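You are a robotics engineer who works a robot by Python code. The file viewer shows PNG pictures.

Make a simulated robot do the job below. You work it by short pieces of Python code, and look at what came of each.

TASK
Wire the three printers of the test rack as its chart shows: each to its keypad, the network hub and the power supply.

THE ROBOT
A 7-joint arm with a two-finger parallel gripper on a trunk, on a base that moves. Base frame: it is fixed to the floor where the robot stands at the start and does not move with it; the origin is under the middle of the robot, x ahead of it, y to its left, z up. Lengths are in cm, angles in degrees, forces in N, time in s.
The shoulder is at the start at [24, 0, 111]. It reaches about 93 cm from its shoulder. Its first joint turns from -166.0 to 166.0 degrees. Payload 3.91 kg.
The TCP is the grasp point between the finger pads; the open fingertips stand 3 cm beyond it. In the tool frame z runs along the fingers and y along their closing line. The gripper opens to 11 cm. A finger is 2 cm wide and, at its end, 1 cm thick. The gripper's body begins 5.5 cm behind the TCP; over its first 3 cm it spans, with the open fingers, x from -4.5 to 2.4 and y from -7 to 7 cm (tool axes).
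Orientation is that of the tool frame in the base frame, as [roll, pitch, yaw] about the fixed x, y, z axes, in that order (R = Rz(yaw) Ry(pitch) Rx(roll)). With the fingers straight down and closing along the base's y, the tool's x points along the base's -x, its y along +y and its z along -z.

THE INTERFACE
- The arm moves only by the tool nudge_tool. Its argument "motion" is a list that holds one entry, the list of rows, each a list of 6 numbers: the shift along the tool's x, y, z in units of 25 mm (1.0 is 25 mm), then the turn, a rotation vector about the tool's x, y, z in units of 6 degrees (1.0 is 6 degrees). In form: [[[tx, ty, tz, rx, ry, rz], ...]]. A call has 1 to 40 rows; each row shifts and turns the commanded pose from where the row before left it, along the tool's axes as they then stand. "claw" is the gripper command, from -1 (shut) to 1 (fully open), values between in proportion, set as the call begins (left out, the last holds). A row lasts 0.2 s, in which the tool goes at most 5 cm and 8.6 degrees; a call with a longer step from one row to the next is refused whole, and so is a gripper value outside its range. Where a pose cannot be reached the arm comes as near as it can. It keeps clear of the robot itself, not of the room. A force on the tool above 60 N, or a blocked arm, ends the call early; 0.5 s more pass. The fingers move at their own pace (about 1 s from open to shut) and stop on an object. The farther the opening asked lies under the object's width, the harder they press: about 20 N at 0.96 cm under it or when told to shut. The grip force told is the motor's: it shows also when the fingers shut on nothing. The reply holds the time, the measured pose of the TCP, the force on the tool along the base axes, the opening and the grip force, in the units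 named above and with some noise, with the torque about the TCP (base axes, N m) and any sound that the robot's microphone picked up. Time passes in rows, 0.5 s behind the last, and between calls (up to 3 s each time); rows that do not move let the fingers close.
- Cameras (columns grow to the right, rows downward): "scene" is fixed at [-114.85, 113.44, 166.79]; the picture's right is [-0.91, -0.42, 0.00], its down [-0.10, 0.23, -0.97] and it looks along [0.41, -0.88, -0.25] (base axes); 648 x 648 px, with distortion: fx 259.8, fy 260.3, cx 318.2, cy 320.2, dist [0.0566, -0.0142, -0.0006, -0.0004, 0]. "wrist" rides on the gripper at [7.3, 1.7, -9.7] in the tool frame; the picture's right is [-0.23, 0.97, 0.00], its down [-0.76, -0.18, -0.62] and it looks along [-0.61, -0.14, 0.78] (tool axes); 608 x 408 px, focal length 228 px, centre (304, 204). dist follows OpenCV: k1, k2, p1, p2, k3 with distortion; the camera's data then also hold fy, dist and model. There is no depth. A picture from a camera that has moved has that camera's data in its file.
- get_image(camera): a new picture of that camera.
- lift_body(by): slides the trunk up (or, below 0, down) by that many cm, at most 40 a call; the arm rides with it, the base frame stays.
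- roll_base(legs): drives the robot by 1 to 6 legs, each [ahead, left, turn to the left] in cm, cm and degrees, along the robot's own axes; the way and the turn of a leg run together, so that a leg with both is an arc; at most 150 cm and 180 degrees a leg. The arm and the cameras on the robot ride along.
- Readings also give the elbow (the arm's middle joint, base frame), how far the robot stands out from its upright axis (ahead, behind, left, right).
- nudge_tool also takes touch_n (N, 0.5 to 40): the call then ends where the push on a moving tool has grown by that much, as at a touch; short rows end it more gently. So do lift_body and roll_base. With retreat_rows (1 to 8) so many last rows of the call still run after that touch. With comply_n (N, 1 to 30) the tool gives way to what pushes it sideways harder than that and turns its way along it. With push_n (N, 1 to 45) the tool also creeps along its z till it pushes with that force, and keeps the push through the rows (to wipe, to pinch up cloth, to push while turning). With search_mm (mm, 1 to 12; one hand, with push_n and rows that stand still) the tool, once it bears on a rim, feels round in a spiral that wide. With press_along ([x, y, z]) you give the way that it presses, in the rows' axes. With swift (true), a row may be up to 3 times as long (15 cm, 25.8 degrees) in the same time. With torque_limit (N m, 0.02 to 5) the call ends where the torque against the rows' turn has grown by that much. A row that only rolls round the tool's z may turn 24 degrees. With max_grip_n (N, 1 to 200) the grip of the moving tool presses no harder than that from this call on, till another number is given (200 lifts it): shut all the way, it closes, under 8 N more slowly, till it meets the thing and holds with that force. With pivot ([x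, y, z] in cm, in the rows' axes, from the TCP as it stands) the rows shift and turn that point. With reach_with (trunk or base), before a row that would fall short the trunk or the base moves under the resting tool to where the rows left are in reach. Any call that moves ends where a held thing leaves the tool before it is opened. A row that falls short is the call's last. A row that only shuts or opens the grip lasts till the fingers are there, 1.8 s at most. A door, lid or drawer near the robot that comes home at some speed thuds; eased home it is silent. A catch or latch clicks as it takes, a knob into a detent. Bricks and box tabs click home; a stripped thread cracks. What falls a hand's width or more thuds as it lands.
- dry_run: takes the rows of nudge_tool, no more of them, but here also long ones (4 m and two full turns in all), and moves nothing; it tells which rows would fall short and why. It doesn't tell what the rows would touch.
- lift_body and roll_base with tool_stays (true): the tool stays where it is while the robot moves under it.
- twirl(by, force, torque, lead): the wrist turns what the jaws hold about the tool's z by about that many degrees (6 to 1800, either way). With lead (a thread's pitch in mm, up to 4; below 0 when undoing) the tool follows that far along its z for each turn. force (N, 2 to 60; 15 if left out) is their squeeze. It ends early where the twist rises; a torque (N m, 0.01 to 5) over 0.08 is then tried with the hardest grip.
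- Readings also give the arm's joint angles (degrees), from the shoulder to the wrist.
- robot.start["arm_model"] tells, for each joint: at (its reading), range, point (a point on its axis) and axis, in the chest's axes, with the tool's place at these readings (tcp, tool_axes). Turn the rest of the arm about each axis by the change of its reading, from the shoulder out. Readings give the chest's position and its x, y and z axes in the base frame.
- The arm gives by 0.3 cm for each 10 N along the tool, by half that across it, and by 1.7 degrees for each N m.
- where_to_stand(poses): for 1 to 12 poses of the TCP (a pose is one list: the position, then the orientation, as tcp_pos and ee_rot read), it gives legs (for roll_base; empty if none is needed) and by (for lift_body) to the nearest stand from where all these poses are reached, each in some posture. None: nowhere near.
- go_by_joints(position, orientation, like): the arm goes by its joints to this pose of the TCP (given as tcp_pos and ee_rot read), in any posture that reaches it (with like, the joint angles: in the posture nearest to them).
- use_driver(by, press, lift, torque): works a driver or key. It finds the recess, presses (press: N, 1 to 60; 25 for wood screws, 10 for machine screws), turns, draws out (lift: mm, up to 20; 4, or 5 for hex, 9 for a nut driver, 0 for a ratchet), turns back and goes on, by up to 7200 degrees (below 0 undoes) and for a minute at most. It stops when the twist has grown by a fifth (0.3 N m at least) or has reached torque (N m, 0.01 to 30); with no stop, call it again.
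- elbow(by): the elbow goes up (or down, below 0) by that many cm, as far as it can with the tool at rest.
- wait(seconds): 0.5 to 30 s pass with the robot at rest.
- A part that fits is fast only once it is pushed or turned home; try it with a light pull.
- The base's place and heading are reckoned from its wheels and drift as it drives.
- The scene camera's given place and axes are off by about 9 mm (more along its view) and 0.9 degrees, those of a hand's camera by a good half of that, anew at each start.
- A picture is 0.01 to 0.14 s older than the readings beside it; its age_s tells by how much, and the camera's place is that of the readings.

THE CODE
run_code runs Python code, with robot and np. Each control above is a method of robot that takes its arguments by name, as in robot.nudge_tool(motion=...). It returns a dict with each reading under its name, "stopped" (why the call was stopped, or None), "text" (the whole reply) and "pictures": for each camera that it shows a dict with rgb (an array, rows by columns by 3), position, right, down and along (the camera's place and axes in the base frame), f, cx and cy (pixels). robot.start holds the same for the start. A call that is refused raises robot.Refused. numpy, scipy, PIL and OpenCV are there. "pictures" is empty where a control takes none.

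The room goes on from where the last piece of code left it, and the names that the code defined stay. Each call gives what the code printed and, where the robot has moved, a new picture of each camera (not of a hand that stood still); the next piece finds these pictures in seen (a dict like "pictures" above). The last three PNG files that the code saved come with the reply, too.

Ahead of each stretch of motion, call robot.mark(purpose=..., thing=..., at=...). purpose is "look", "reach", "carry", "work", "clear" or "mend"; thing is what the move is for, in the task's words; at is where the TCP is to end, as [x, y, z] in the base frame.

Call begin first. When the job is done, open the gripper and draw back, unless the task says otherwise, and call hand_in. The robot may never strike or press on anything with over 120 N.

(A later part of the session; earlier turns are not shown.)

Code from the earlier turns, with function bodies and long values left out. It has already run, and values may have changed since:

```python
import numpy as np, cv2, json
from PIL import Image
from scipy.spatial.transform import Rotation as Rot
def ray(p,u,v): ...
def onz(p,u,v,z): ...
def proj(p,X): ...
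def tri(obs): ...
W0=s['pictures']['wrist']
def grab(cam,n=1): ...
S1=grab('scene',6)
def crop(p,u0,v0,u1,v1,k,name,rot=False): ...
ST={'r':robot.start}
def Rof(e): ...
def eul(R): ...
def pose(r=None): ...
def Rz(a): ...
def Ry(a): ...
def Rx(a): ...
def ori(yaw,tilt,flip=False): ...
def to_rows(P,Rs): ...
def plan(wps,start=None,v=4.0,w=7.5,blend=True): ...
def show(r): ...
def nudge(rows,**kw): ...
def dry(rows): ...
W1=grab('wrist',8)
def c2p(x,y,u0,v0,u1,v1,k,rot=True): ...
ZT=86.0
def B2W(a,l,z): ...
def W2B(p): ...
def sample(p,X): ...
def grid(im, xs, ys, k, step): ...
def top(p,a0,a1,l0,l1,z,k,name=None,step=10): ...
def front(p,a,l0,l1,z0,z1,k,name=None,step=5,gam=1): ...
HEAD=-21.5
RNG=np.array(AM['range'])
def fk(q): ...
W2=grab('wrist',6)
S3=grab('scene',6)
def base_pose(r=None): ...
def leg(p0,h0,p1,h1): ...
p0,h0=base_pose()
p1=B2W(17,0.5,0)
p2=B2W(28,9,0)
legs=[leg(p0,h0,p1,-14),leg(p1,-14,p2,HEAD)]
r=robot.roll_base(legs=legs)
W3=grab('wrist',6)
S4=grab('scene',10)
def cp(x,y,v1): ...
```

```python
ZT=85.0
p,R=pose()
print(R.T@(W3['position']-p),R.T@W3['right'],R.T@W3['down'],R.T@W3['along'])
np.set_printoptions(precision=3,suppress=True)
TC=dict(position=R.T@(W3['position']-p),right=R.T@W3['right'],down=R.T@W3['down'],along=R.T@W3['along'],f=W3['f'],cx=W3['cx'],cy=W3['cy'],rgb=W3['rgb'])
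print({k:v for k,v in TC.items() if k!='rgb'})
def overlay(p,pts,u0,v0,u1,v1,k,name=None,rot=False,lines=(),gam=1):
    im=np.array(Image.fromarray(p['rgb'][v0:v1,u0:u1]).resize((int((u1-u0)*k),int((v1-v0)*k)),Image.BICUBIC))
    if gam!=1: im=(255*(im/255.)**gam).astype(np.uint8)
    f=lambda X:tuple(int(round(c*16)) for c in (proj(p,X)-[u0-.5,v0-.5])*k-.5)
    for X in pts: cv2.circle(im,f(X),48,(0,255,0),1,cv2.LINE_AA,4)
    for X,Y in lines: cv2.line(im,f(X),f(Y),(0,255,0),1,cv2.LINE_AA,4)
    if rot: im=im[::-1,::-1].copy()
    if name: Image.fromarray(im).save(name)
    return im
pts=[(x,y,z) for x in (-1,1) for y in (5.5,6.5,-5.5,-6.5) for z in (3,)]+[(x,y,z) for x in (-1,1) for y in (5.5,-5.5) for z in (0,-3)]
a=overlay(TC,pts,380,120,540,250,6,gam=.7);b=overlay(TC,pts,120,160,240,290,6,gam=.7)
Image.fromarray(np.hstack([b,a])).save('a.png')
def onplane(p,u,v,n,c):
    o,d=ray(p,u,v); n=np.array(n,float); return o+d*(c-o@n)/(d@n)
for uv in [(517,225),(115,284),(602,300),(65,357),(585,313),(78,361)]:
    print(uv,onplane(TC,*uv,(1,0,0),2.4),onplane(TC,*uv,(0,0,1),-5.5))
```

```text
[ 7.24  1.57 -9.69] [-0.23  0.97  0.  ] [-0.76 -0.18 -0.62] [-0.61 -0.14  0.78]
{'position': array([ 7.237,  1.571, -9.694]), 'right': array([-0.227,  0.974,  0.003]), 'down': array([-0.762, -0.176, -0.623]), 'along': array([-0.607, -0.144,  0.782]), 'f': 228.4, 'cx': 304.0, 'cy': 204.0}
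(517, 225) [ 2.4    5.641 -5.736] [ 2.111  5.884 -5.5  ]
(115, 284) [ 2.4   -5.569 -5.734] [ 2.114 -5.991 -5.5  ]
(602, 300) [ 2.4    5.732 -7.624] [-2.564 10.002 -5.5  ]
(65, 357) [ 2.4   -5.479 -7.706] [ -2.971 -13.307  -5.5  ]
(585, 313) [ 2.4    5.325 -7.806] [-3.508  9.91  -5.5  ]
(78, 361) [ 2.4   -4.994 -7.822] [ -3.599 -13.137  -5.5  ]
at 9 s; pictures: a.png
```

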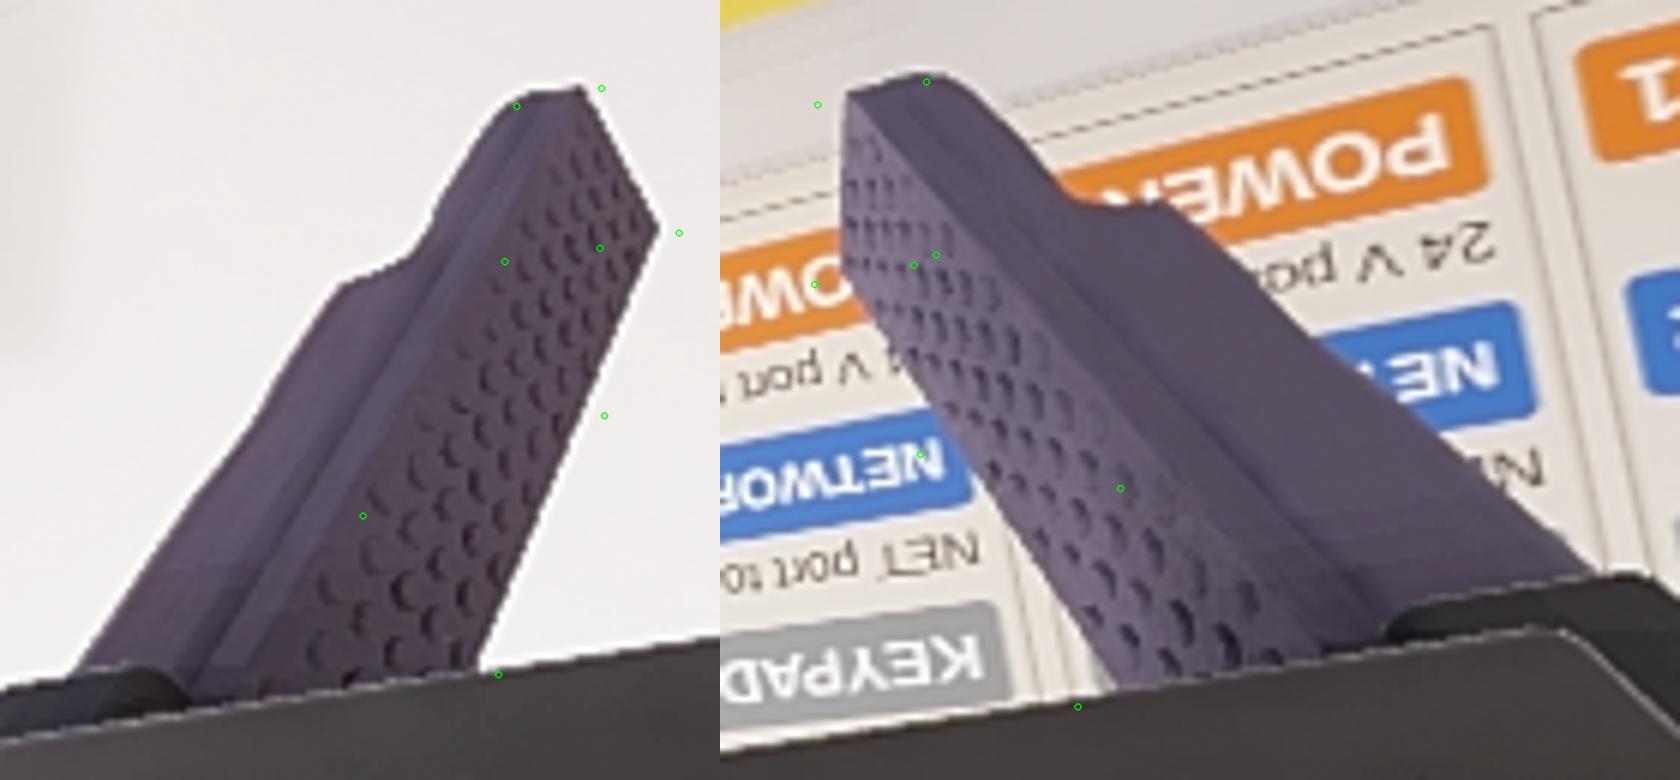

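```python
a=top(W1,70,120,-15,55,85.5,14,step=5);b=top(W0,70,120,-15,55,85.5,14,step=5)
m=(a.astype(int).max(2)-a[...,1]<3)&(a[...,2]<8)
a[m]=b[m]; Image.fromarray(a).save('a.png')
from scipy.optimize import least_squares
def chestT(r=None):
    r=r or ST['r']; return np.array(r['chest position'],float),np.array(r['chest axes'],float).T
def ik(p,R,q0,ch=None,wq=0.02,elz=None):
    c,C=ch or chestT(); pl=C.T@(p-c); Rl=C.T@R
    def f(q):
        pp,RR,pts,_=fk(q)
        e=[pp-pl,Rot.from_matrix(Rl.T@RR).as_rotvec(degrees=True)*.5,(q-q0)*wq*.1]
        if elz is not None: e.append([(pts[3][2]+c[2]-elz)*.03])
        return np.concatenate(e)
    s=least_squares(f,np.clip(q0,RNG[:,0]+1,RNG[:,1]-1),bounds=(RNG[:,0],RNG[:,1]))
    return s.x,np.linalg.norm(s.fun[:6]),W2B(C@fk(s.x)[2][3]+c)
TH=38.
def hand(tipB,yaw,th=None):
    """TCP pose for finger-tip centre at bench point tipB, heading yaw (bench), tilt th"""
    R=ori(HEAD+yaw,TH if th is None else th); return B2W(*tipB)-3*R[:,2],R
q=np.array(ST['r']['joint angles']); qf=q.copy(); qf[4]-=180;qf[5]*=-1;qf[6]-=180
np.set_printoptions(precision=1,suppress=True)
for n,t,y in [('G1',(103,33,86),-120),('AK',(115,43,90),0),('B1',(105,24,86),92),('O1',(90,23,86),-55),('G2',(99,-1,86),20),('CP',(115,-25,90),0),('KA',(115,35,100),0),('KC',(115,-21,100),0),('back',(85,20,86),180)]:
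    for q0 in (q,qf): print(n,*ik(*hand(t,y),q0,elz=115))
```

```text
G1 [-55.9 116.  147.   73.8 164.  -74.9 150.8] 15.537079938877966 [ 72.9  35.7 124.2]
G1 [ -54.8   92.8  110.2   47.8 -135.  -101.8  129.6] 0.006521033374337472 [ 75.9  36.5 111.6]
AK [-75.7  95.   99.6  82.1  88.7  43.4 172. ] 0.04875024984670344 [ 64.7  42.9 113.6]
AK [-75.5  96.  100.9  82.  -92.8 -42.4  -7.7] 0.001995492760652707 [ 64.8  42.8 114.2]
B1 [-46.6  97.3 106.4  96.  108.4 102.6  39.5] 0.0009320562459639533 [ 79.6  32.6 114.7]
B1 [ -46.6   97.3  106.4   96.   -71.6 -102.5 -140.4] 0.0009319374522438277 [ 79.6  32.6 114.7]
O1 [-83.4 124.  134.7 123.7 164.  -22.2 120.1] 3.62862496790794 [ 58.6  39.7 129.2]
O1 [-102.3   95.9  104.   124.8 -114.8  -45.4   47.4] 0.0028969289727812856 [ 48.2  44.7 113.9]
G2 [-38.7  97.3 105.  130.2 129.2  89.7  63.6] 0.0010687272462560568 [ 82.6  28.6 114.7]
G2 [ -38.7   97.3  105.   130.2  -50.8  -89.7 -116.3] 0.001068281395555409 [ 82.6  28.6 114.7]
CP [ -5.   96.7 101.6  82.3 120.3  73.1  94.6] 0.0009491862413759818 [ 88.5   8.6 114.6]
CP [ -5.   96.7 101.6  82.3 -59.7 -73.  -85.4] 0.0009492324801205399 [ 88.5   8.6 114.6]
KA [-74.6  95.2  84.2  91.8  97.1  59.5 159.5] 0.0010311279365762696 [ 65.3  42.5 114.7]
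KA [-74.6  95.2  84.3  91.8 -82.9 -59.5 -20.5] 0.001031505933775762 [ 65.3  42.5 114.7]
KC [-11.9  95.8  85.2  87.  121.2  85.3 104.5] 0.0007210767999817301 [ 88.2  12.8 115. ]
KC [-11.9  95.8  85.2  87.  -58.8 -85.2 -75.5] 0.0007209760435310612 [ 88.2  12.8 115. ]
back [-39.8 124.  147.   99.3 164.  -76.2 172. ] 28.752864444345487 [ 77.9  27.6 128.8]
back [ -64.8   96.1  104.4  106.5 -116.2 -103.8  139.7] 0.0024160509487932583 [ 70.8  39.9 114.1]
at 9 s; pictures: a.png
```

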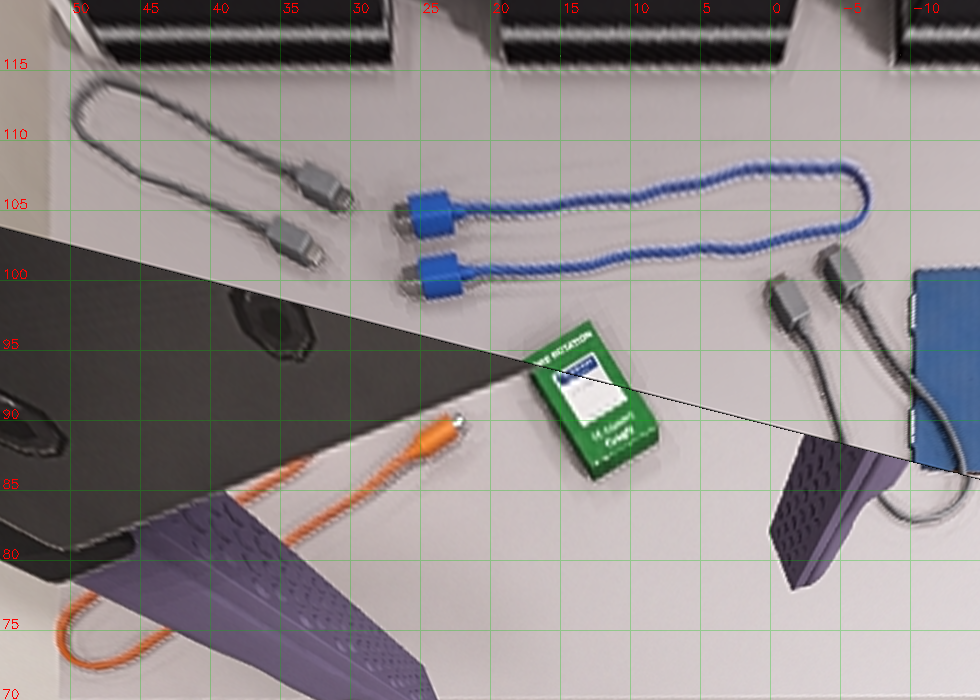

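```python
c,C=chestT()
def simj(q0,q1,n=12):
    for f in np.linspace(0,1,n+1):
        qq=q0+(q1-q0)*f; p,R,pts,_=fk(qq); P=C@p+c; Rw=C@R
        print('%.2f'%f,'tip',W2B(P+3*Rw[:,2]),'cam',W2B(P+Rw@[9,2,-11]),'wrist',W2B(C@pts[5]+c),'elb',W2B(C@pts[3]+c))
qh,e,el=ik(*hand((98,36,101),-98),np.array([-60,93,105,65,-125,-90,110.]),elz=117); print(qh,e,el)
simj(q,qh)
print([m for m in dir(robot) if not m.startswith('_')])
```

```text
[ -75.5   99.7   90.7   68.1 -136.6 -101.6  100.3] 0.0002661220453787176 [ 64.8  42.4 117.1]
0.00 tip [102.7  -6.1 115.1] cam [ 87.5   0.7 117.2] wrist [ 85.5  -0.8 130.2] elb [ 77.2  33.3 121.2]
0.08 tip [100.5 -10.1 113.2] cam [ 87.   -1.1 117.3] wrist [ 89.1   1.6 130.1] elb [ 76.4  34.2 120.9]
0.17 tip [ 99.6 -13.1 116. ] cam [ 87.1  -2.7 120. ] wrist [ 92.4   4.5 129.8] elb [ 75.5  35.1 120.6]
0.25 tip [102.  -13.5 121.9] cam [ 89.2  -3.  124.8] wrist [ 95.4   7.8 129.3] elb [ 74.6  36.  120.2]
0.33 tip [108.   -9.7 128.2] cam [ 93.9  -0.8 130.3] wrist [ 98.1  11.6 128.6] elb [ 73.7  36.9 119.9]
0.42 tip [115.9  -1.3 131.9] cam [100.4   4.6 134.8] wrist [100.3  15.8 127.7] elb [ 72.7  37.7 119.5]
0.50 tip [122.9  10.5 131. ] cam [107.3  13.  136.5] wrist [102.   20.2 126.7] elb [ 71.7  38.5 119.2]
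0.58 tip [126.6  23.  125.2] cam [112.7  23.4 134.7] wrist [103.2  25.  125.7] elb [ 70.6  39.2 118.9]
0.67 tip [125.6  33.2 116.3] cam [115.3  33.8 129.6] wrist [103.8  30.  124.5] elb [ 69.5  40.  118.5]
0.75 tip [120.4  39.1 107.2] cam [114.8  42.3 122.6] wrist [103.8  35.  123.3] elb [ 68.4  40.6 118.2]
0.83 tip [112.9  40.3 100.6] cam [111.6  48.  115.5] wrist [103.1  40.2 122. ] elb [ 67.2  41.3 117.8]
0.92 tip [105.   38.4  98.5] cam [107.1  50.6 109.8] wrist [101.9  45.3 120.7] elb [ 66.   41.8 117.5]
1.00 tip [ 98.  36. 101.] cam [102.2  51.3 106.5] wrist [100.   50.3 119.5] elb [ 64.8  42.4 117.1]
['Refused', 'start']
at 9 s; pictures: none, as the robot has not moved
```

```python
def evalj(q0,q1):
    Ps=[];T=[]
    for f in np.linspace(0,1,41):
        p,R,pts,_=fk(q0+(q1-q0)*f); P=C@p+c; Rw=C@R; Ps.append(P)
        T+= [W2B(P+Rw@np.array(x)) for x in [(0,6.5,3),(0,-6.5,3),(9,2,-11),(-4.5,6,-8),(-4.5,-6,-8)]]
    Ps=np.array(Ps);T=np.array(T);d=Ps[-1]-Ps[0];d/=np.linalg.norm(d);v=Ps-Ps[0]
    dev=np.linalg.norm(v-np.outer(v@d,d),axis=1).max()
    return dev,T[:,0].max(),T[T[:,0]>112][:,2].min() if (T[:,0]>112).any() else None,T[:,2].min()
for t,y,th in [((88,30,108),-95,38),((85,28,108),-80,38),((88,25,110),-70,50),((90,30,110),-60,45),((85,30,106),-95,30),((92,30,112),-95,55)]:
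    qh,e,el=ik(*hand(t,y,th),np.array([-70,97,95,95,-130,-70,80.]),elz=118); print(t,y,th,qh,round(e,2),el,np.array(evalj(q,qh),float))
```

```text
(88, 30, 108) -95 38 [ -93.    99.9   76.3   96.1 -140.2  -99.3   81.9] 0.0 [ 54.1  44.4 118.1] [ 26.6 118.8 114.4 103.6]
(85, 28, 108) -80 38 [-103.8   99.6   73.5  109.3 -140.6  -88.5   68.1] 0.0 [ 47.3  44.  118.1] [ 24.2 114.5 119.1 104.3]
(88, 25, 110) -70 50 [-105.3   99.6   75.2  111.5 -148.5  -75.4   63.2] 0.0 [ 46.4  43.9 118. ] [ 21.2 113.5 121.2 105.6]
(90, 30, 110) -60 45 [-105.1   99.7   73.9  107.  -141.   -75.9   55.9] 0.0 [ 46.5  43.9 118.1] [ 22.6 114.4 120.9 106.8]
(85, 30, 106) -95 30 [ -98.1   99.8   74.8  105.2 -133.9  -97.8   79.9] 0.0 [ 50.9  44.4 118.2] [ 25.8 116.3 116.3 102.9]
(92, 30, 112) -95 55 [ -85.5  100.    80.1   80.9 -154.8 -102.8   85.2] 0.0 [ 58.7  43.9 118. ] [ 27.3 122.7 109.4 103.8]
at 9 s; pictures: none, as the robot has not moved
```

```python
for t,y,th in [((88,28,108),-40,50),((88,28,108),-20,45),((88,26,106),-30,40),((90,28,110),-30,60),((88,28,110),-45,60),((86,24,108),-45,55),((92,32,108),-20,55),((90,30,106),-35,55)]:
  for ez in (118,112):
    qh,e,el=ik(*hand(t,y,th),np.array([-90,97,85,105,-130,-60,40.]),elz=ez); print(t,y,th,qh,round(e,2),el,np.array(evalj(q,qh),float))
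```

```text
(88, 28, 108) -40 50 [-118.7   99.4   74.9  125.1 -135.7  -54.9   39.2] 0.0 [ 38.5  41.6 117.9] [ 17.5 107.4   nan 106.7]
(88, 28, 108) -40 50 [-115.6   89.7   69.8  125.1 -126.3  -62.6   31.4] 0.0 [ 39.9  42.8 112.1] [ 19.3 107.7   nan 107.2]
(88, 28, 108) -20 45 [-120.2   99.2   68.8  134.2 -113.9  -53.3    3.3] 0.0 [ 37.6  41.1 118.1] [ 16.3 104.6   nan 108. ]
(88, 28, 108) -20 45 [-115.9   89.5   64.6  134.2 -107.1  -63.3   -1.1] 0.0 [ 39.6  42.7 112.3] [ 18.4 104.6   nan 108. ]
(88, 26, 106) -30 40 [-115.5   99.4   71.   132.  -117.9  -58.2   12.4] 0.0 [ 40.3  42.2 118.1] [ 16.7 105.4   nan 106. ]
(88, 26, 106) -30 40 [-111.7   89.7   66.6  132.  -111.   -67.7    7.6] 0.0 [ 42.2  43.6 112.3] [ 18.7 105.9   nan 106. ]
(90, 28, 110) -30 60 [-122.2   99.4   75.8  129.8 -134.8  -39.9   33.3] 0.0 [ 36.5  40.7 117.8] [ 14.5 104.6   nan 107.1]
(90, 28, 110) -30 60 [-119.4   89.8   71.4  129.8 -123.4  -47.7   24.1] 0.0 [ 37.7  41.9 112.1] [ 16.2 104.8   nan 107.7]
(88, 28, 110) -45 60 [-120.1   99.2   77.8  122.2 -150.1  -52.9   55.5] 0.0 [ 37.7  41.3 117.6] [ 17.2 108.3   nan 106.9]
(88, 28, 110) -45 60 [-117.6   89.6   72.5  122.2 -139.1  -58.7   45.7] 0.0 [ 38.8  42.4 111.9] [ 18.7 108.3   nan 107.8]
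(86, 24, 108) -45 55 [-122.2   99.3   76.   130.7 -143.   -51.1   46.8] 0.0 [ 36.5  40.7 117.7] [ 16.  105.4   nan 106.1]
(86, 24, 108) -45 55 [-119.4   89.7   71.6  130.7 -133.1  -57.8   37.7] 0.0 [ 37.7  41.9 112. ] [ 17.6 105.7   nan 106.7]
(92, 32, 108) -20 55 [-119.6   99.9   77.1  127.7 -118.8  -40.1   16. ] 0.0 [ 38.   41.3 118. ] [ 14.6 105.3   nan 107.1]
(92, 32, 108) -20 55 [-116.9   90.    72.3  127.7 -109.5  -49.4   10.1] 0.0 [ 39.2  42.5 112.2] [ 16.6 105.9   nan 107.8]
(90, 30, 106) -35 55 [-119.5   99.9   81.3  124.6 -136.9  -45.4   42.8] 0.0 [ 38.1  41.4 117.8] [ 15.8 107.5   nan 104.9]
(90, 30, 106) -35 55 [-117.6   90.2   76.3  124.6 -126.   -52.8   34.2] 0.0 [ 38.8  42.4 112.1] [ 17.5 107.8   nan 105.3]
at 9 s; pictures: none, as the robot has not moved
```

```python
for t,y,th in [((98,30,104),-40,40),((98,32,104),-30,40),((100,32,103),-20,38),((97,30,105),-45,45),((100,34,104),-30,45),((96,28,104),-45,40)]:
  for ez in (121,):
    qh,e,el=ik(*hand(t,y,th),np.array([-80,100,85,105,-130,-60,40.]),elz=ez); print(t,y,th,qh,round(e,2),el,np.array(evalj(q,qh),float))
```

```text
(98, 30, 104) -40 40 [ -99.1  105.3   84.2  109.9 -128.1  -55.6   35.2] 0.0 [ 50.5  43.7 121. ] [ 17.8 114.4 114.5 103.4]
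(98, 32, 104) -30 40 [-101.6  105.4   83.6  112.4 -121.5  -52.3   23.5] 0.0 [ 49.   43.5 121. ] [ 17.1 113.3 117.2 103.8]
(100, 32, 103) -20 38 [ -98.5  105.6   84.1  113.8 -109.8  -51.1    5.2] 0.0 [ 50.8  43.6 121.1] [ 16.1 114.  115.6 103. ]
(97, 30, 105) -45 45 [-101.3  105.1   84.9  109.  -136.9  -55.2   46.7] 0.0 [ 49.1  43.6 120.8] [ 17.9 114.4 113.8 103.6]
(100, 34, 104) -30 45 [-100.8  105.5   87.   108.1 -127.4  -47.3   31.5] 0.0 [ 49.5  43.6 120.9] [ 16.9 114.5 112.8 103.7]
(96, 28, 104) -45 40 [-100.7  105.2   83.3  113.  -130.4  -57.    39. ] 0.0 [ 49.5  43.6 120.9] [ 17.5 113.3 116.2 103.1]
at 9 s; pictures: none, as the robot has not moved
```

```python
P,R=hand((97,32,101),-42,35)
qh,e,el=ik(P,R,np.array([-90,103,85,105,-125,-60,40.]),elz=119); print(qh,e,el,np.array(evalj(q,qh),float))
dev,amax,zmin,_=evalj(q,qh)
assert dev<19.5 and amax<116
robot.mark(purpose='reach',thing='keypad cable of printer A',at=[float(x) for x in P])
r=robot.go_by_joints(position=[float(x) for x in P],orientation=[float(x) for x in eul(R)],like=[float(x) for x in qh]); ST['r']=r; show(r)
V=[]
def snap(n=4,name='a.png',v1=290,k=2.4):
    p=grab('wrist',n); p['tcp'],p['R']=pose(); p['w']=ST['r']['grip_width']; p['base']=base_pose(); V.append(p)
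    if name: crop(p,0,0,608,v1,k,name,rot=True)
    print('view',len(V)-1); return p
W4=snap()
```

```text
[ -98.2  102.3   85.2  108.  -123.1  -61.3   36.6] 0.00011225883359967947 [ 51.   44.2 119. ] [ 19.2 115.6 110.6 100.5]
t 14.6 tcp [101.19, -4.22, 103.52] rot [179.8, 35.1, 116.6] F [-0.2, 0.2, -0.3] T [0.01, 0.0, -0.05] w 11.01 gf 0.1 stop None
    joint angles: [-97.7, 97.8, 82.3, 108.2, -118.4, -64.8, 33.7]
    elbow: [63.94, 22.99, 116.81]
    stops so far: 1
view 0
at 15 s; pictures: scene, wrist, a.png
```

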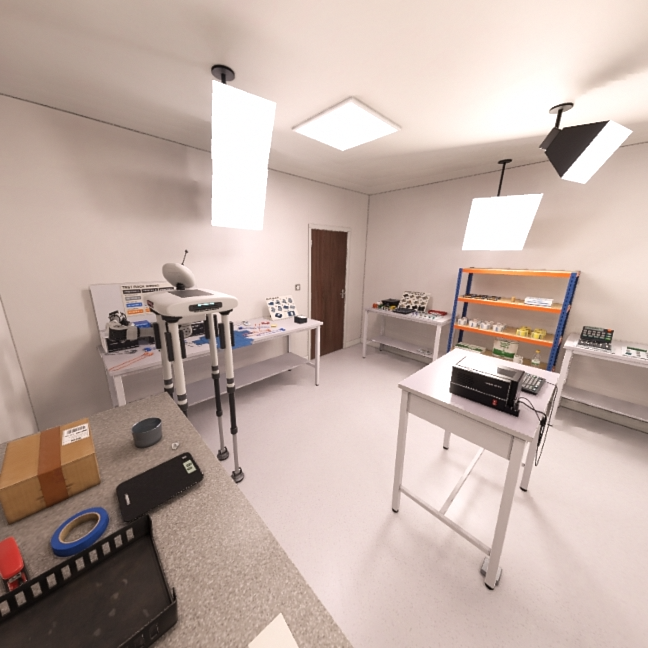

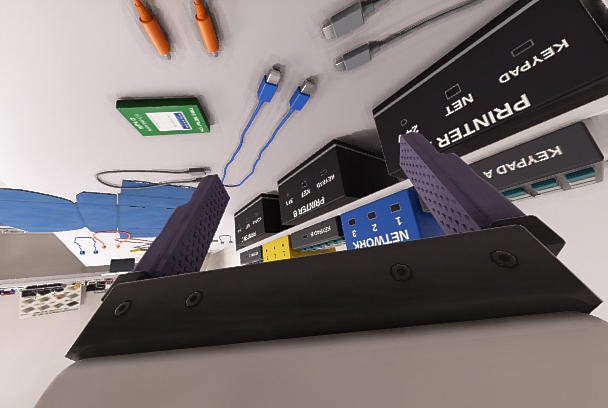

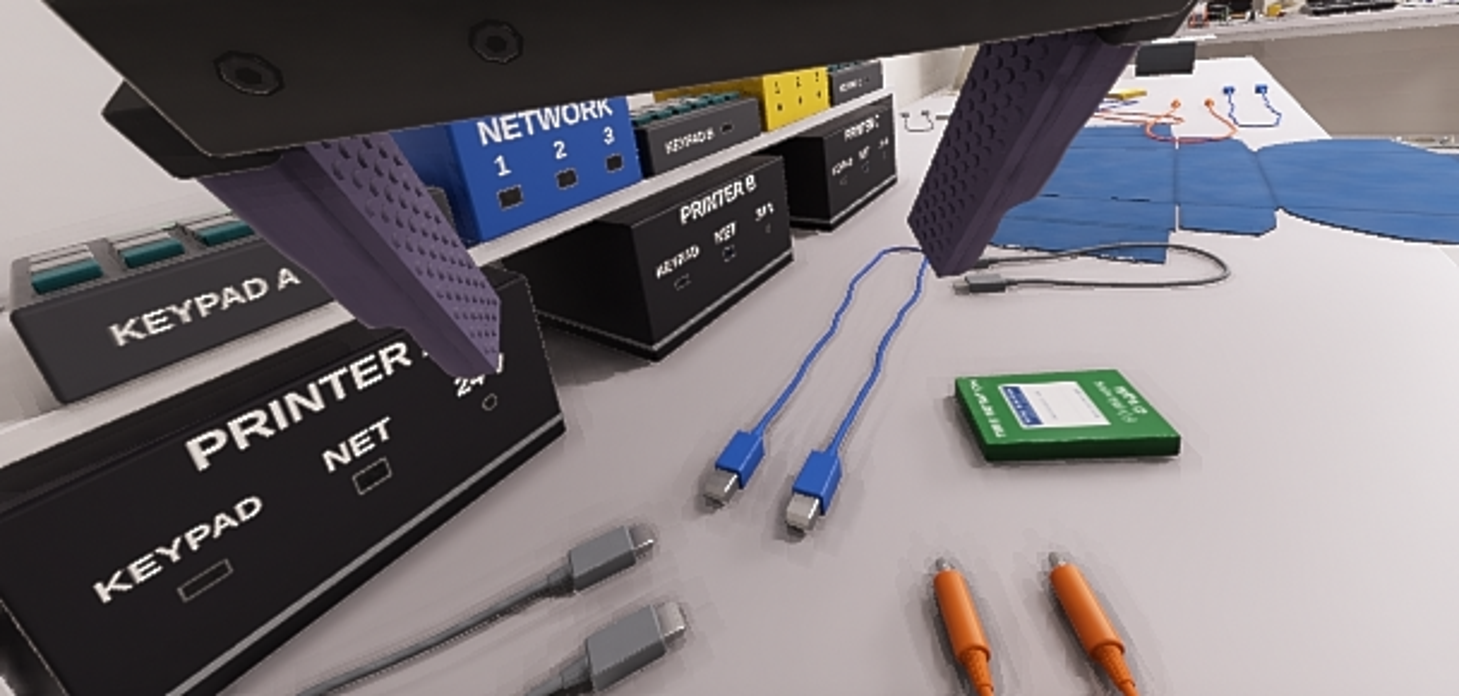

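```python
W4=snap(10,None)
crop(W4,240,0,400,125,8,'a.png',rot=True)
top(W4,85,118,15,50,85.6,32,'b.png',step=2)
front(W4,116.4,14,50,84,106,32,'c.png',step=2,gam=.7);
```

```text
view 1
at 15 s; pictures: a.png, b.png, c.png
```

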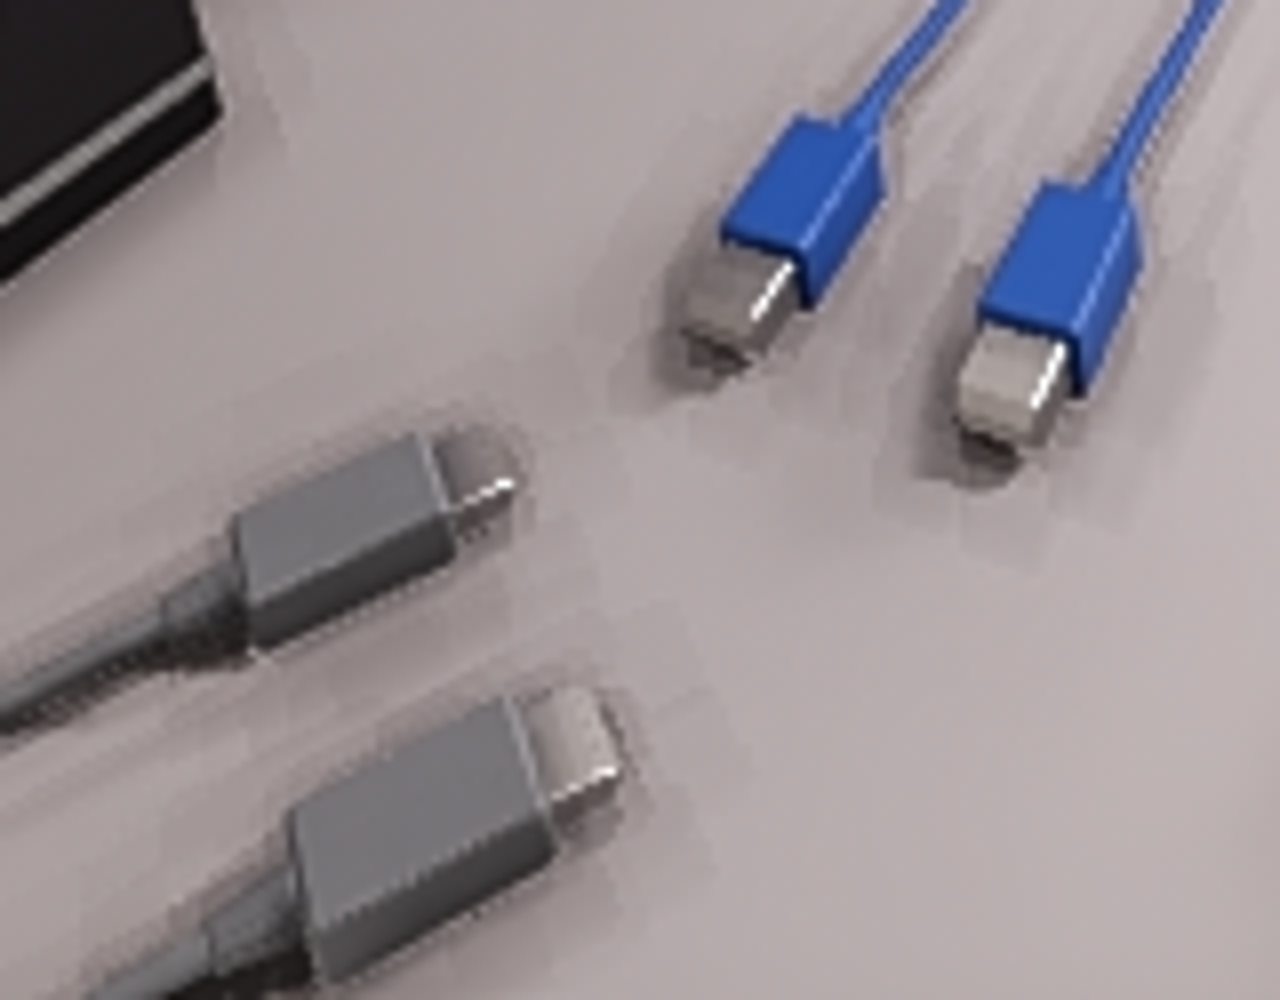

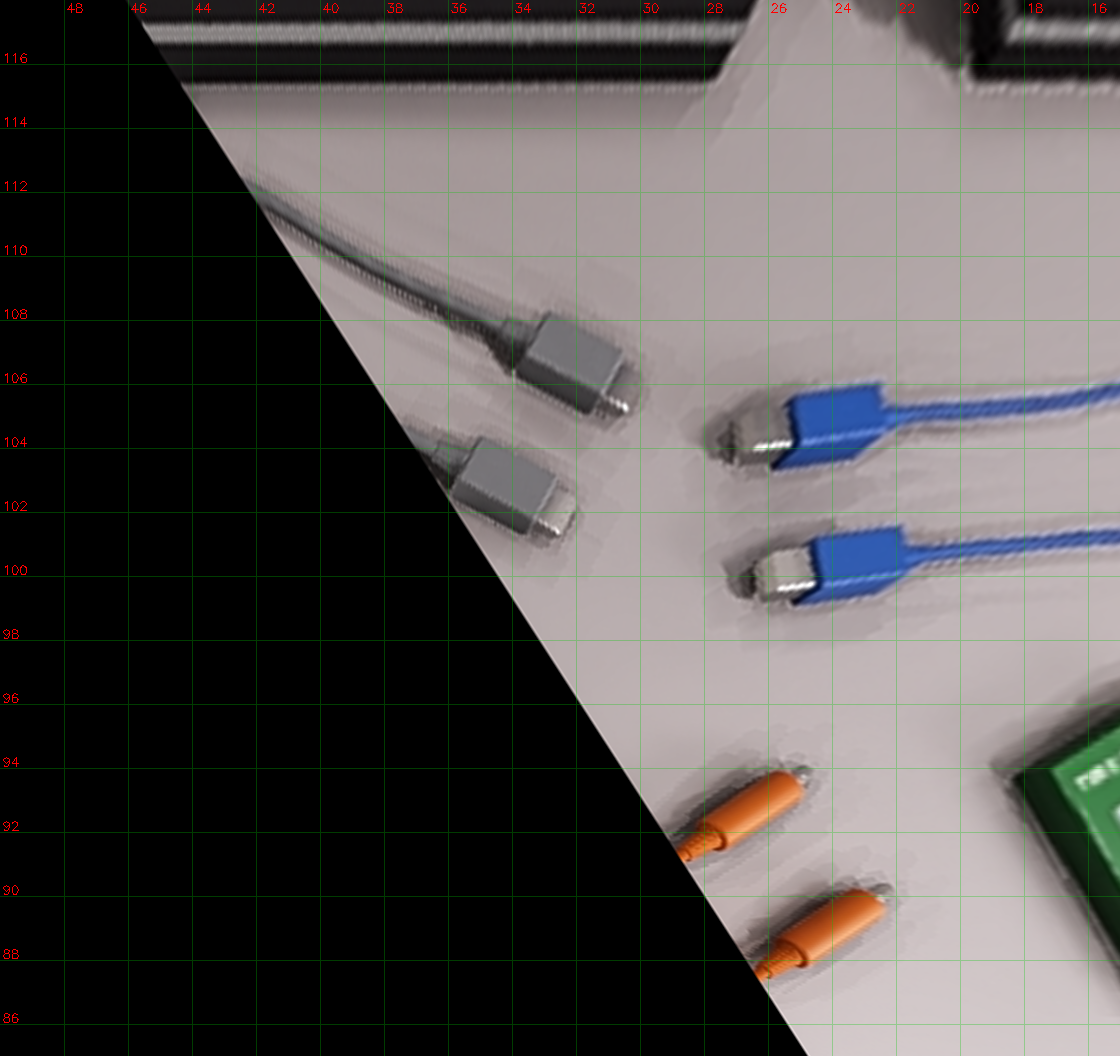

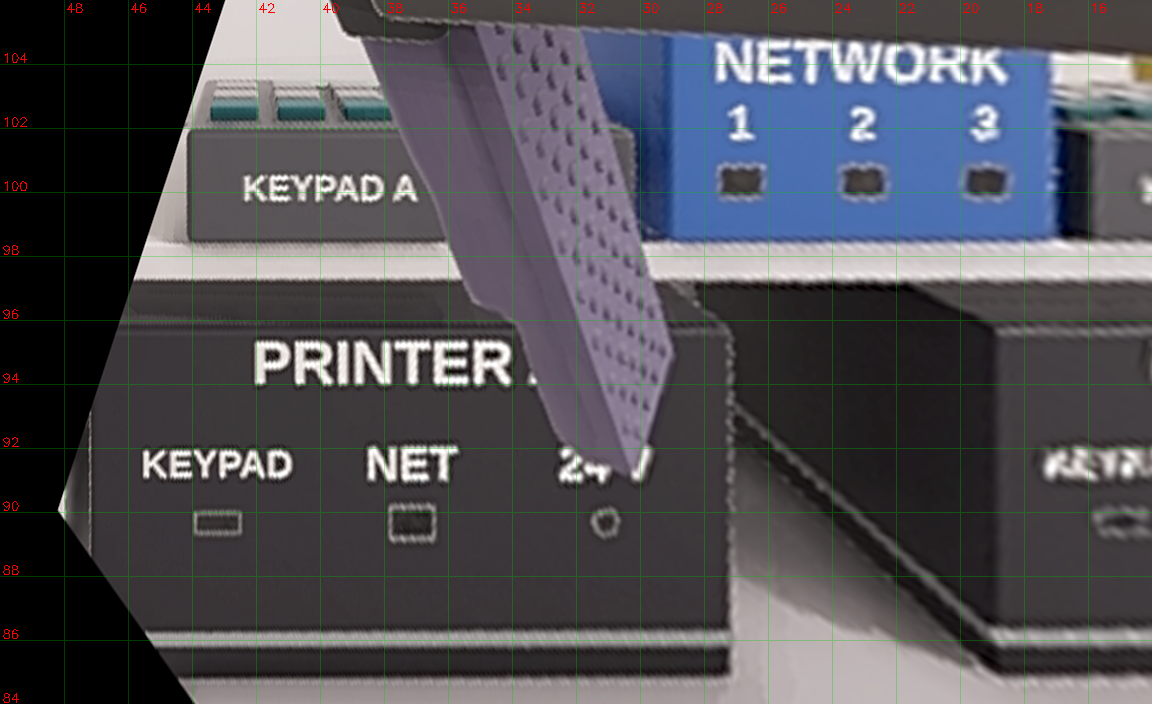

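```python
np.set_printoptions(precision=2,suppress=True)
PORT={'AK':(43.2,89.68),'AN':(37.15,89.68),'AP':(31.1,89.68),'BK':(15.0,89.68),'BN':(9.0,89.68),'BP':(3.0,89.68),'CK':(-13.2,89.68),'CN':(-19.2,89.68),'CP':(-25.2,89.68),
 'KA':(35.2,100.0),'KB':(7.0,100.0),'KC':(-21.3,100.0),'N1':(26.85,100.3),'N2':(23.05,100.3),'N3':(19.2,100.3),'P1':(-1.2,100.3),'P2':(-5.05,100.3),'P3':(-8.85,100.3)}
PORT={k:np.array([116.4,v[0],v[1]]) for k,v in PORT.items()}
def kind(n): return n[1] if n[0] in 'ABC' else n[0]
HW={'K':(1.0,.62),'N':(1.0,.8),'P':(.68,.68)}
def findport(p,n,sr=.5,k=30):
    a,l,z=PORT[n]; hw,hh=HW[kind(n)]; ex=sr+.1
    W=int((hw+ex)*k);H=int((hh+ex)*k)
    L,Z=np.meshgrid(l-np.arange(-W,W+1)/k,z-np.arange(-H,H+1)/k)
    X=np.stack([np.full_like(L,a),L,Z],-1)@Rz(HEAD).T
    im=sample(p,X); g=cv2.GaussianBlur(im.astype(np.float32).mean(2),(0,0),1.5)
    w=int(hw*k);h=int(hh*k);s=int(sr*k);best=(-2,0,0)
    for dy in range(-s,s+1):
        for dx in range(-s,s+1):
            A=g[H+dy-h:H+dy+h+1,W+dx-w:W+dx+w+1];A=A-A.mean();sc=(A*A[::-1,::-1]).sum()/((A*A).sum()+1e-6)
            if sc>best[0]: best=(sc,dx,dy)
    sc,dx,dy=best; pb=np.array([a,l-dx/k,z-dy/k])
    im=(255*(im/255.)**.6).astype(np.uint8); cv2.drawMarker(im,(W+dx,H+dy),(0,255,0),0,10,1)
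    im=cv2.resize(im,(100,84)); cv2.putText(im,'%s %.2f'%(n,sc),(1,11),0,.4,(255,0,0),1)
    return proj(p,B2W(*pb)),pb,sc,im
def sheet(ims,name,nc=12):
    ims=list(ims)
    while len(ims)%nc: ims.append(np.zeros_like(ims[0]))
    Image.fromarray(np.vstack([np.hstack(ims[i:i+nc]) for i in range(0,len(ims),nc)])).save(name)
ims=[];OB0={}
for vn,p,names in [('W1',W1,list(PORT)),('W2',W2,list(PORT)),('W3',W3,['P1','P2','P3','KC','CK','CN','CP']),('W4',W4,['AK','AN','AP','N1','N2','N3','KB','BK','BN'])]:
    for n in names:
        uv,pb,sc,im=findport(p,n); ims.append(im); OB0[vn,n]=(uv,sc)
sheet(ims,'a.png',9)
```

```text
at 15 s; pictures: a.png
```

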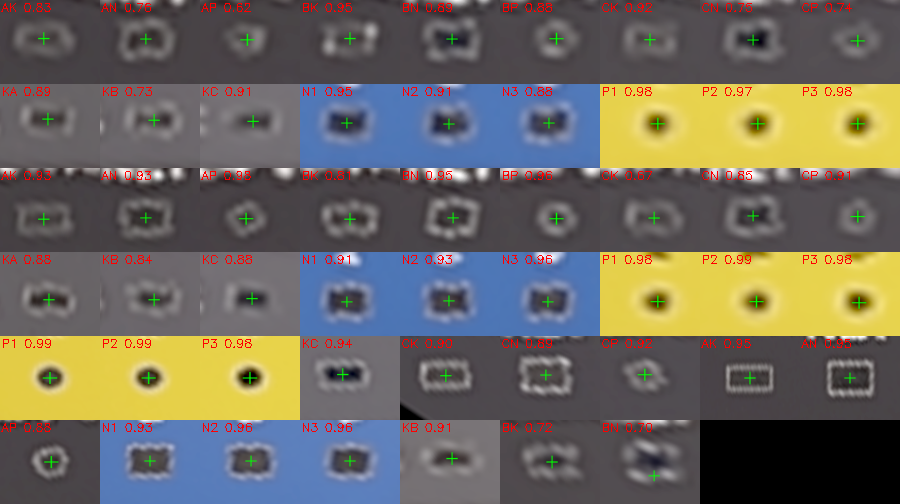

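```python
np.set_printoptions(precision=4,suppress=True)
for i in range(4):
    r=robot.get_image(camera='wrist'); p=r['pictures']['wrist']
    print(p['position'],p['along'],p['right'],r.get('tcp_pos'),r.get('ee_rot'))
print(list(r.keys())); print(r['text'])
```

```text
[ 97.51   6.89 107.24] [ 0.2985 -0.9087 -0.2919] [0.9536 0.271  0.1312] None None
[ 97.51   6.89 107.24] [ 0.2985 -0.9087 -0.2919] [0.9536 0.271  0.1312] None None
[ 97.51   6.89 107.24] [ 0.2985 -0.9087 -0.2919] [0.9536 0.271  0.1312] None None
[ 97.51   6.89 107.24] [ 0.2985 -0.9087 -0.2919] [0.9536 0.271  0.1312] None None
['stopped', 'text', 'taken', 'pictures']
taken
at 15 s; pictures: none, as the robot has not moved
```

```python
def camR(p): 
    M=np.stack([p['right'],p['down'],p['along']],1); u,_,vt=np.linalg.svd(M); return u@vt
for p,(P,R) in [(W0,pose(robot.start)),(W1,(np.array([72.04,-14.21,116.98]),Rof([180.0,49.9,162.7]))),(W2,(np.array([76.65,-20.39,116.89]),Rof([-180.0,49.9,157.5]))),(W3,(np.array([91.53,-41.66,116.91]),Rof([179.9,49.9,141.4]))),(W4,pose())]:
    print(R.T@(p['position']-P),Rot.from_matrix(R.T@camR(p)).as_rotvec(degrees=True))
crop(W4,385,125,425,175,16,'a.png');crop(W4,200,165,240,215,16,'b.png')
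Image.fromarray(np.hstack([np.array(Image.open('b.png')),np.array(Image.open('a.png'))])).save('a.png')
import os; os.remove('b.png')
```

```text
[ 7.27  1.65 -9.77] [-27.2298 -34.6641  98.8263]
[ 7.2607  1.5601 -9.8022] [-27.4802 -34.4546  98.7296]
[ 7.2263  1.6959 -9.6062] [-27.4765 -34.5093  98.7064]
[ 7.2369  1.571  -9.6936] [-27.2682 -34.6662  98.7043]
[ 7.3366  1.718  -9.6972] [-27.2819 -34.5779  98.675 ]
at 15 s; pictures: a.png
```

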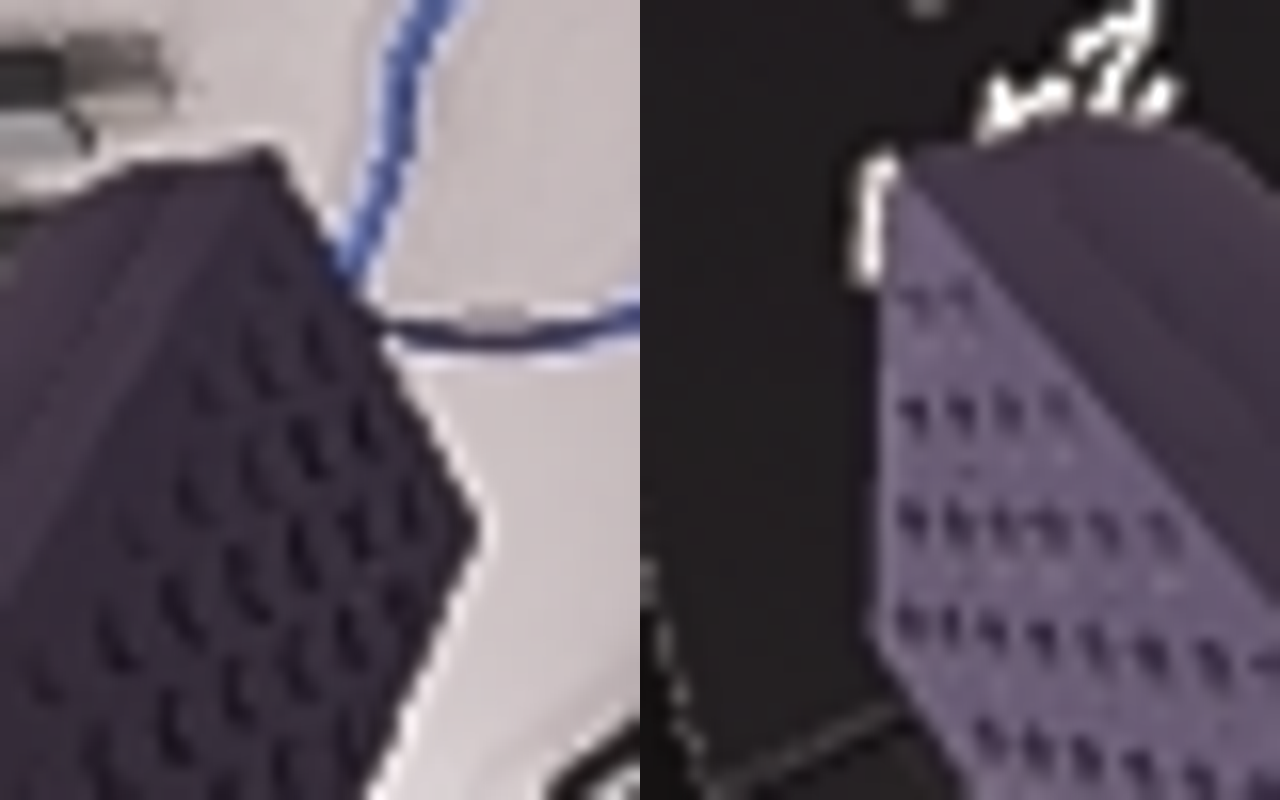

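```python
print([p['position'][2] for p in (W1,W2,W3)],[p['along'][2] for p in (W1,W2,W3)])
HE_LOG=[]
for p,(P,R) in [(W0,pose(robot.start)),(W1,(np.array([72.04,-14.21,116.98]),Rof([180.0,49.9,162.7]))),(W2,(np.array([76.65,-20.39,116.89]),Rof([-180.0,49.9,157.5]))),(W3,(np.array([91.53,-41.66,116.91]),Rof([179.9,49.9,141.4]))),(W4,pose())]:
    HE_LOG.append(np.r_[R.T@(p['position']-P),Rot.from_matrix(R.T@camR(p)).as_rotvec()])
def he_nom():
    m=np.mean(HE_LOG,0); return m[:3],Rot.from_rotvec(m[3:]).as_matrix()
def toolpose(p):
    t,Rc=he_nom(); R=camR(p)@Rc.T; return np.array(p['position'])-R@t,R
FING=[((1,-5.505,3),(216.06,173.75)),((-1,-5.505,3),(229.6,197.5)),((1,5.505,3),(400.1,134.5)),((-1,5.505,3),(399.2,164.2))]
VIEWS={'W1':dict(p=W1,st=0),'W2':dict(p=W2,st=1),'W3':dict(p=W3,st=2),'W4':dict(p=W4,st=2)}
OBS={k:v[0] for k,v in OB0.items() if v[1]>.8 and k!=('W4','BN')}
CUR=2; NST=3
def rackpts(g):
    P={}
    for i,pr in enumerate('ABC'):
        for j,kk in enumerate('KNP'): P[pr+kk]=np.array([g[15+i],g[i]+(1-j)*g[3],g[4]])
        P['K'+pr]=np.array([g[14],g[5+i],g[8]])
    for j in range(3):
        P['N%d'%(j+1)]=np.array([g[14],g[9]+(1-j)*g[10],g[11]]); P['P%d'%(j+1)]=np.array([g[14],g[12]+(1-j)*g[10],g[13]])
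    return P
G0=np.array([37.15,9,-19.2,6,89.68,35.2,7,-21.3,100,23.05,3.8,100.3,-5.05,100.3,116.4,116.4,116.4,116.4])
HEAD0=-21.5; PIV=np.array([116.4,9,0])
def st2w(X,s):  # rack coordinates -> odometry frame of a base state
    return (Rz(HEAD0)@(Rz(s[2])@(X-PIV).T+(PIV+[s[0],s[1],0])[:,None])).T
def ba(verbose=True):
    names=list(VIEWS); nv=len(names); tn,Rn=he_nom()
    TP={n:toolpose(VIEWS[n]['p']) for n in names}
    idx={n:[k[1] for k in OBS if k[0]==n] for n in names}
    UV={n:np.array([OBS[n,m] for m in idx[n]]) for n in names}
    def un(x): return x[:6],x[6:24],x[24:24+3*NST].reshape(-1,3),x[24+3*NST:24+3*NST+6*nv].reshape(-1,6),x[-2:]
    def pr(Xt,h):
        Rc=Rn@Rot.from_rotvec(h[3:],degrees=True).as_matrix(); c=(Xt-(tn+h[:3]))@Rc
        return np.c_[304+228.4*c[:,0]/c[:,2],204+228.4*c[:,1]/c[:,2]]
    def f(x,det=False):
        h,g,S,D,fg=un(x); RP=rackpts(g); e=[];d={}
        for i,n in enumerate(names):
            if not idx[n]: continue
            P,R=TP[n]; R=R@Rot.from_rotvec(D[i,3:],degrees=True).as_matrix()
            X=st2w(np.array([RP[m] for m in idx[n]]),S[VIEWS[n]['st']])
            d[n]=pr((X-P-D[i,:3])@R,h)-UV[n]; e.append(d[n].ravel()/.3)
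        Xf=np.array([a for a,b in FING],float); Xf[:,0]*=1+fg[0]; Xf[:,2]+=fg[1]
        d['f']=pr(Xf,h)-np.array([b for a,b in FING]); e.append(d['f'].ravel()/.5)
        if det: return d
        e+=[h[:3]/.4,h[3:]/.5,(D[:,:3]/.03).ravel(),(D[:,3:]/.05).ravel(),fg/[.05,.05],(np.diff(S,axis=0)/[.7,.7,.6]).ravel(),S[2]/[.001,.001,1],[(g[15]-g[17])/.01,(g[15]-g[16])/.05,(g[14]-g[16])/.3]]
        return np.concatenate(e)
    x0=np.r_[np.zeros(6),G0,np.zeros(3*NST+6*nv+2)]
    s=least_squares(f,x0,loss='soft_l1',f_scale=2); h,g,S,D,fg=un(s.x)
    sd=np.sqrt(np.diag(np.linalg.pinv(s.jac.T@s.jac)))
    global HE,RACK,STS
    HE=(tn+h[:3],Rn@Rot.from_rotvec(h[3:],degrees=True).as_matrix()); RACK=rackpts(g); STS=S
    if verbose:
        print('he',h,'sd',sd[:6]);print('g',g);print('sd',sd[6:24]);print('S',S,'fg',fg)
        print({n:round(float(np.sqrt((v**2).mean())),2) for n,v in f(s.x,True).items()})
np.set_printoptions(precision=2,suppress=True,linewidth=200)
ba()
```

```text
[np.float64(117.74), np.float64(117.55), np.float64(117.62)] [np.float64(-0.0394), np.float64(-0.0388), np.float64(-0.0397)]
he [-0.42 -0.27  0.41  0.21  0.34 -0.09] sd [0.04 0.06 0.06 0.15 0.2  0.08]
g [ 36.82   8.72 -19.33   6.02  89.7   34.8    6.73 -21.36 100.02  22.77   3.81 100.23  -5.29 100.25 116.7  116.68 116.68 116.68]
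sd [0.08 0.08 0.11 0.02 0.11 0.09 0.1  0.11 0.09 0.07 0.02 0.09 0.07 0.08 0.09 0.1  0.11 0.1 ]
S [[-0.22  0.34  0.51]
 [-0.19  0.21  0.54]
 [-0.   -0.    0.49]] fg [-0.05 -0.02]
{'W1': 0.11, 'W2': 0.09, 'W3': 0.09, 'W4': 0.12, 'f': 0.27}
at 15 s; pictures: none, as the robot has not moved
```

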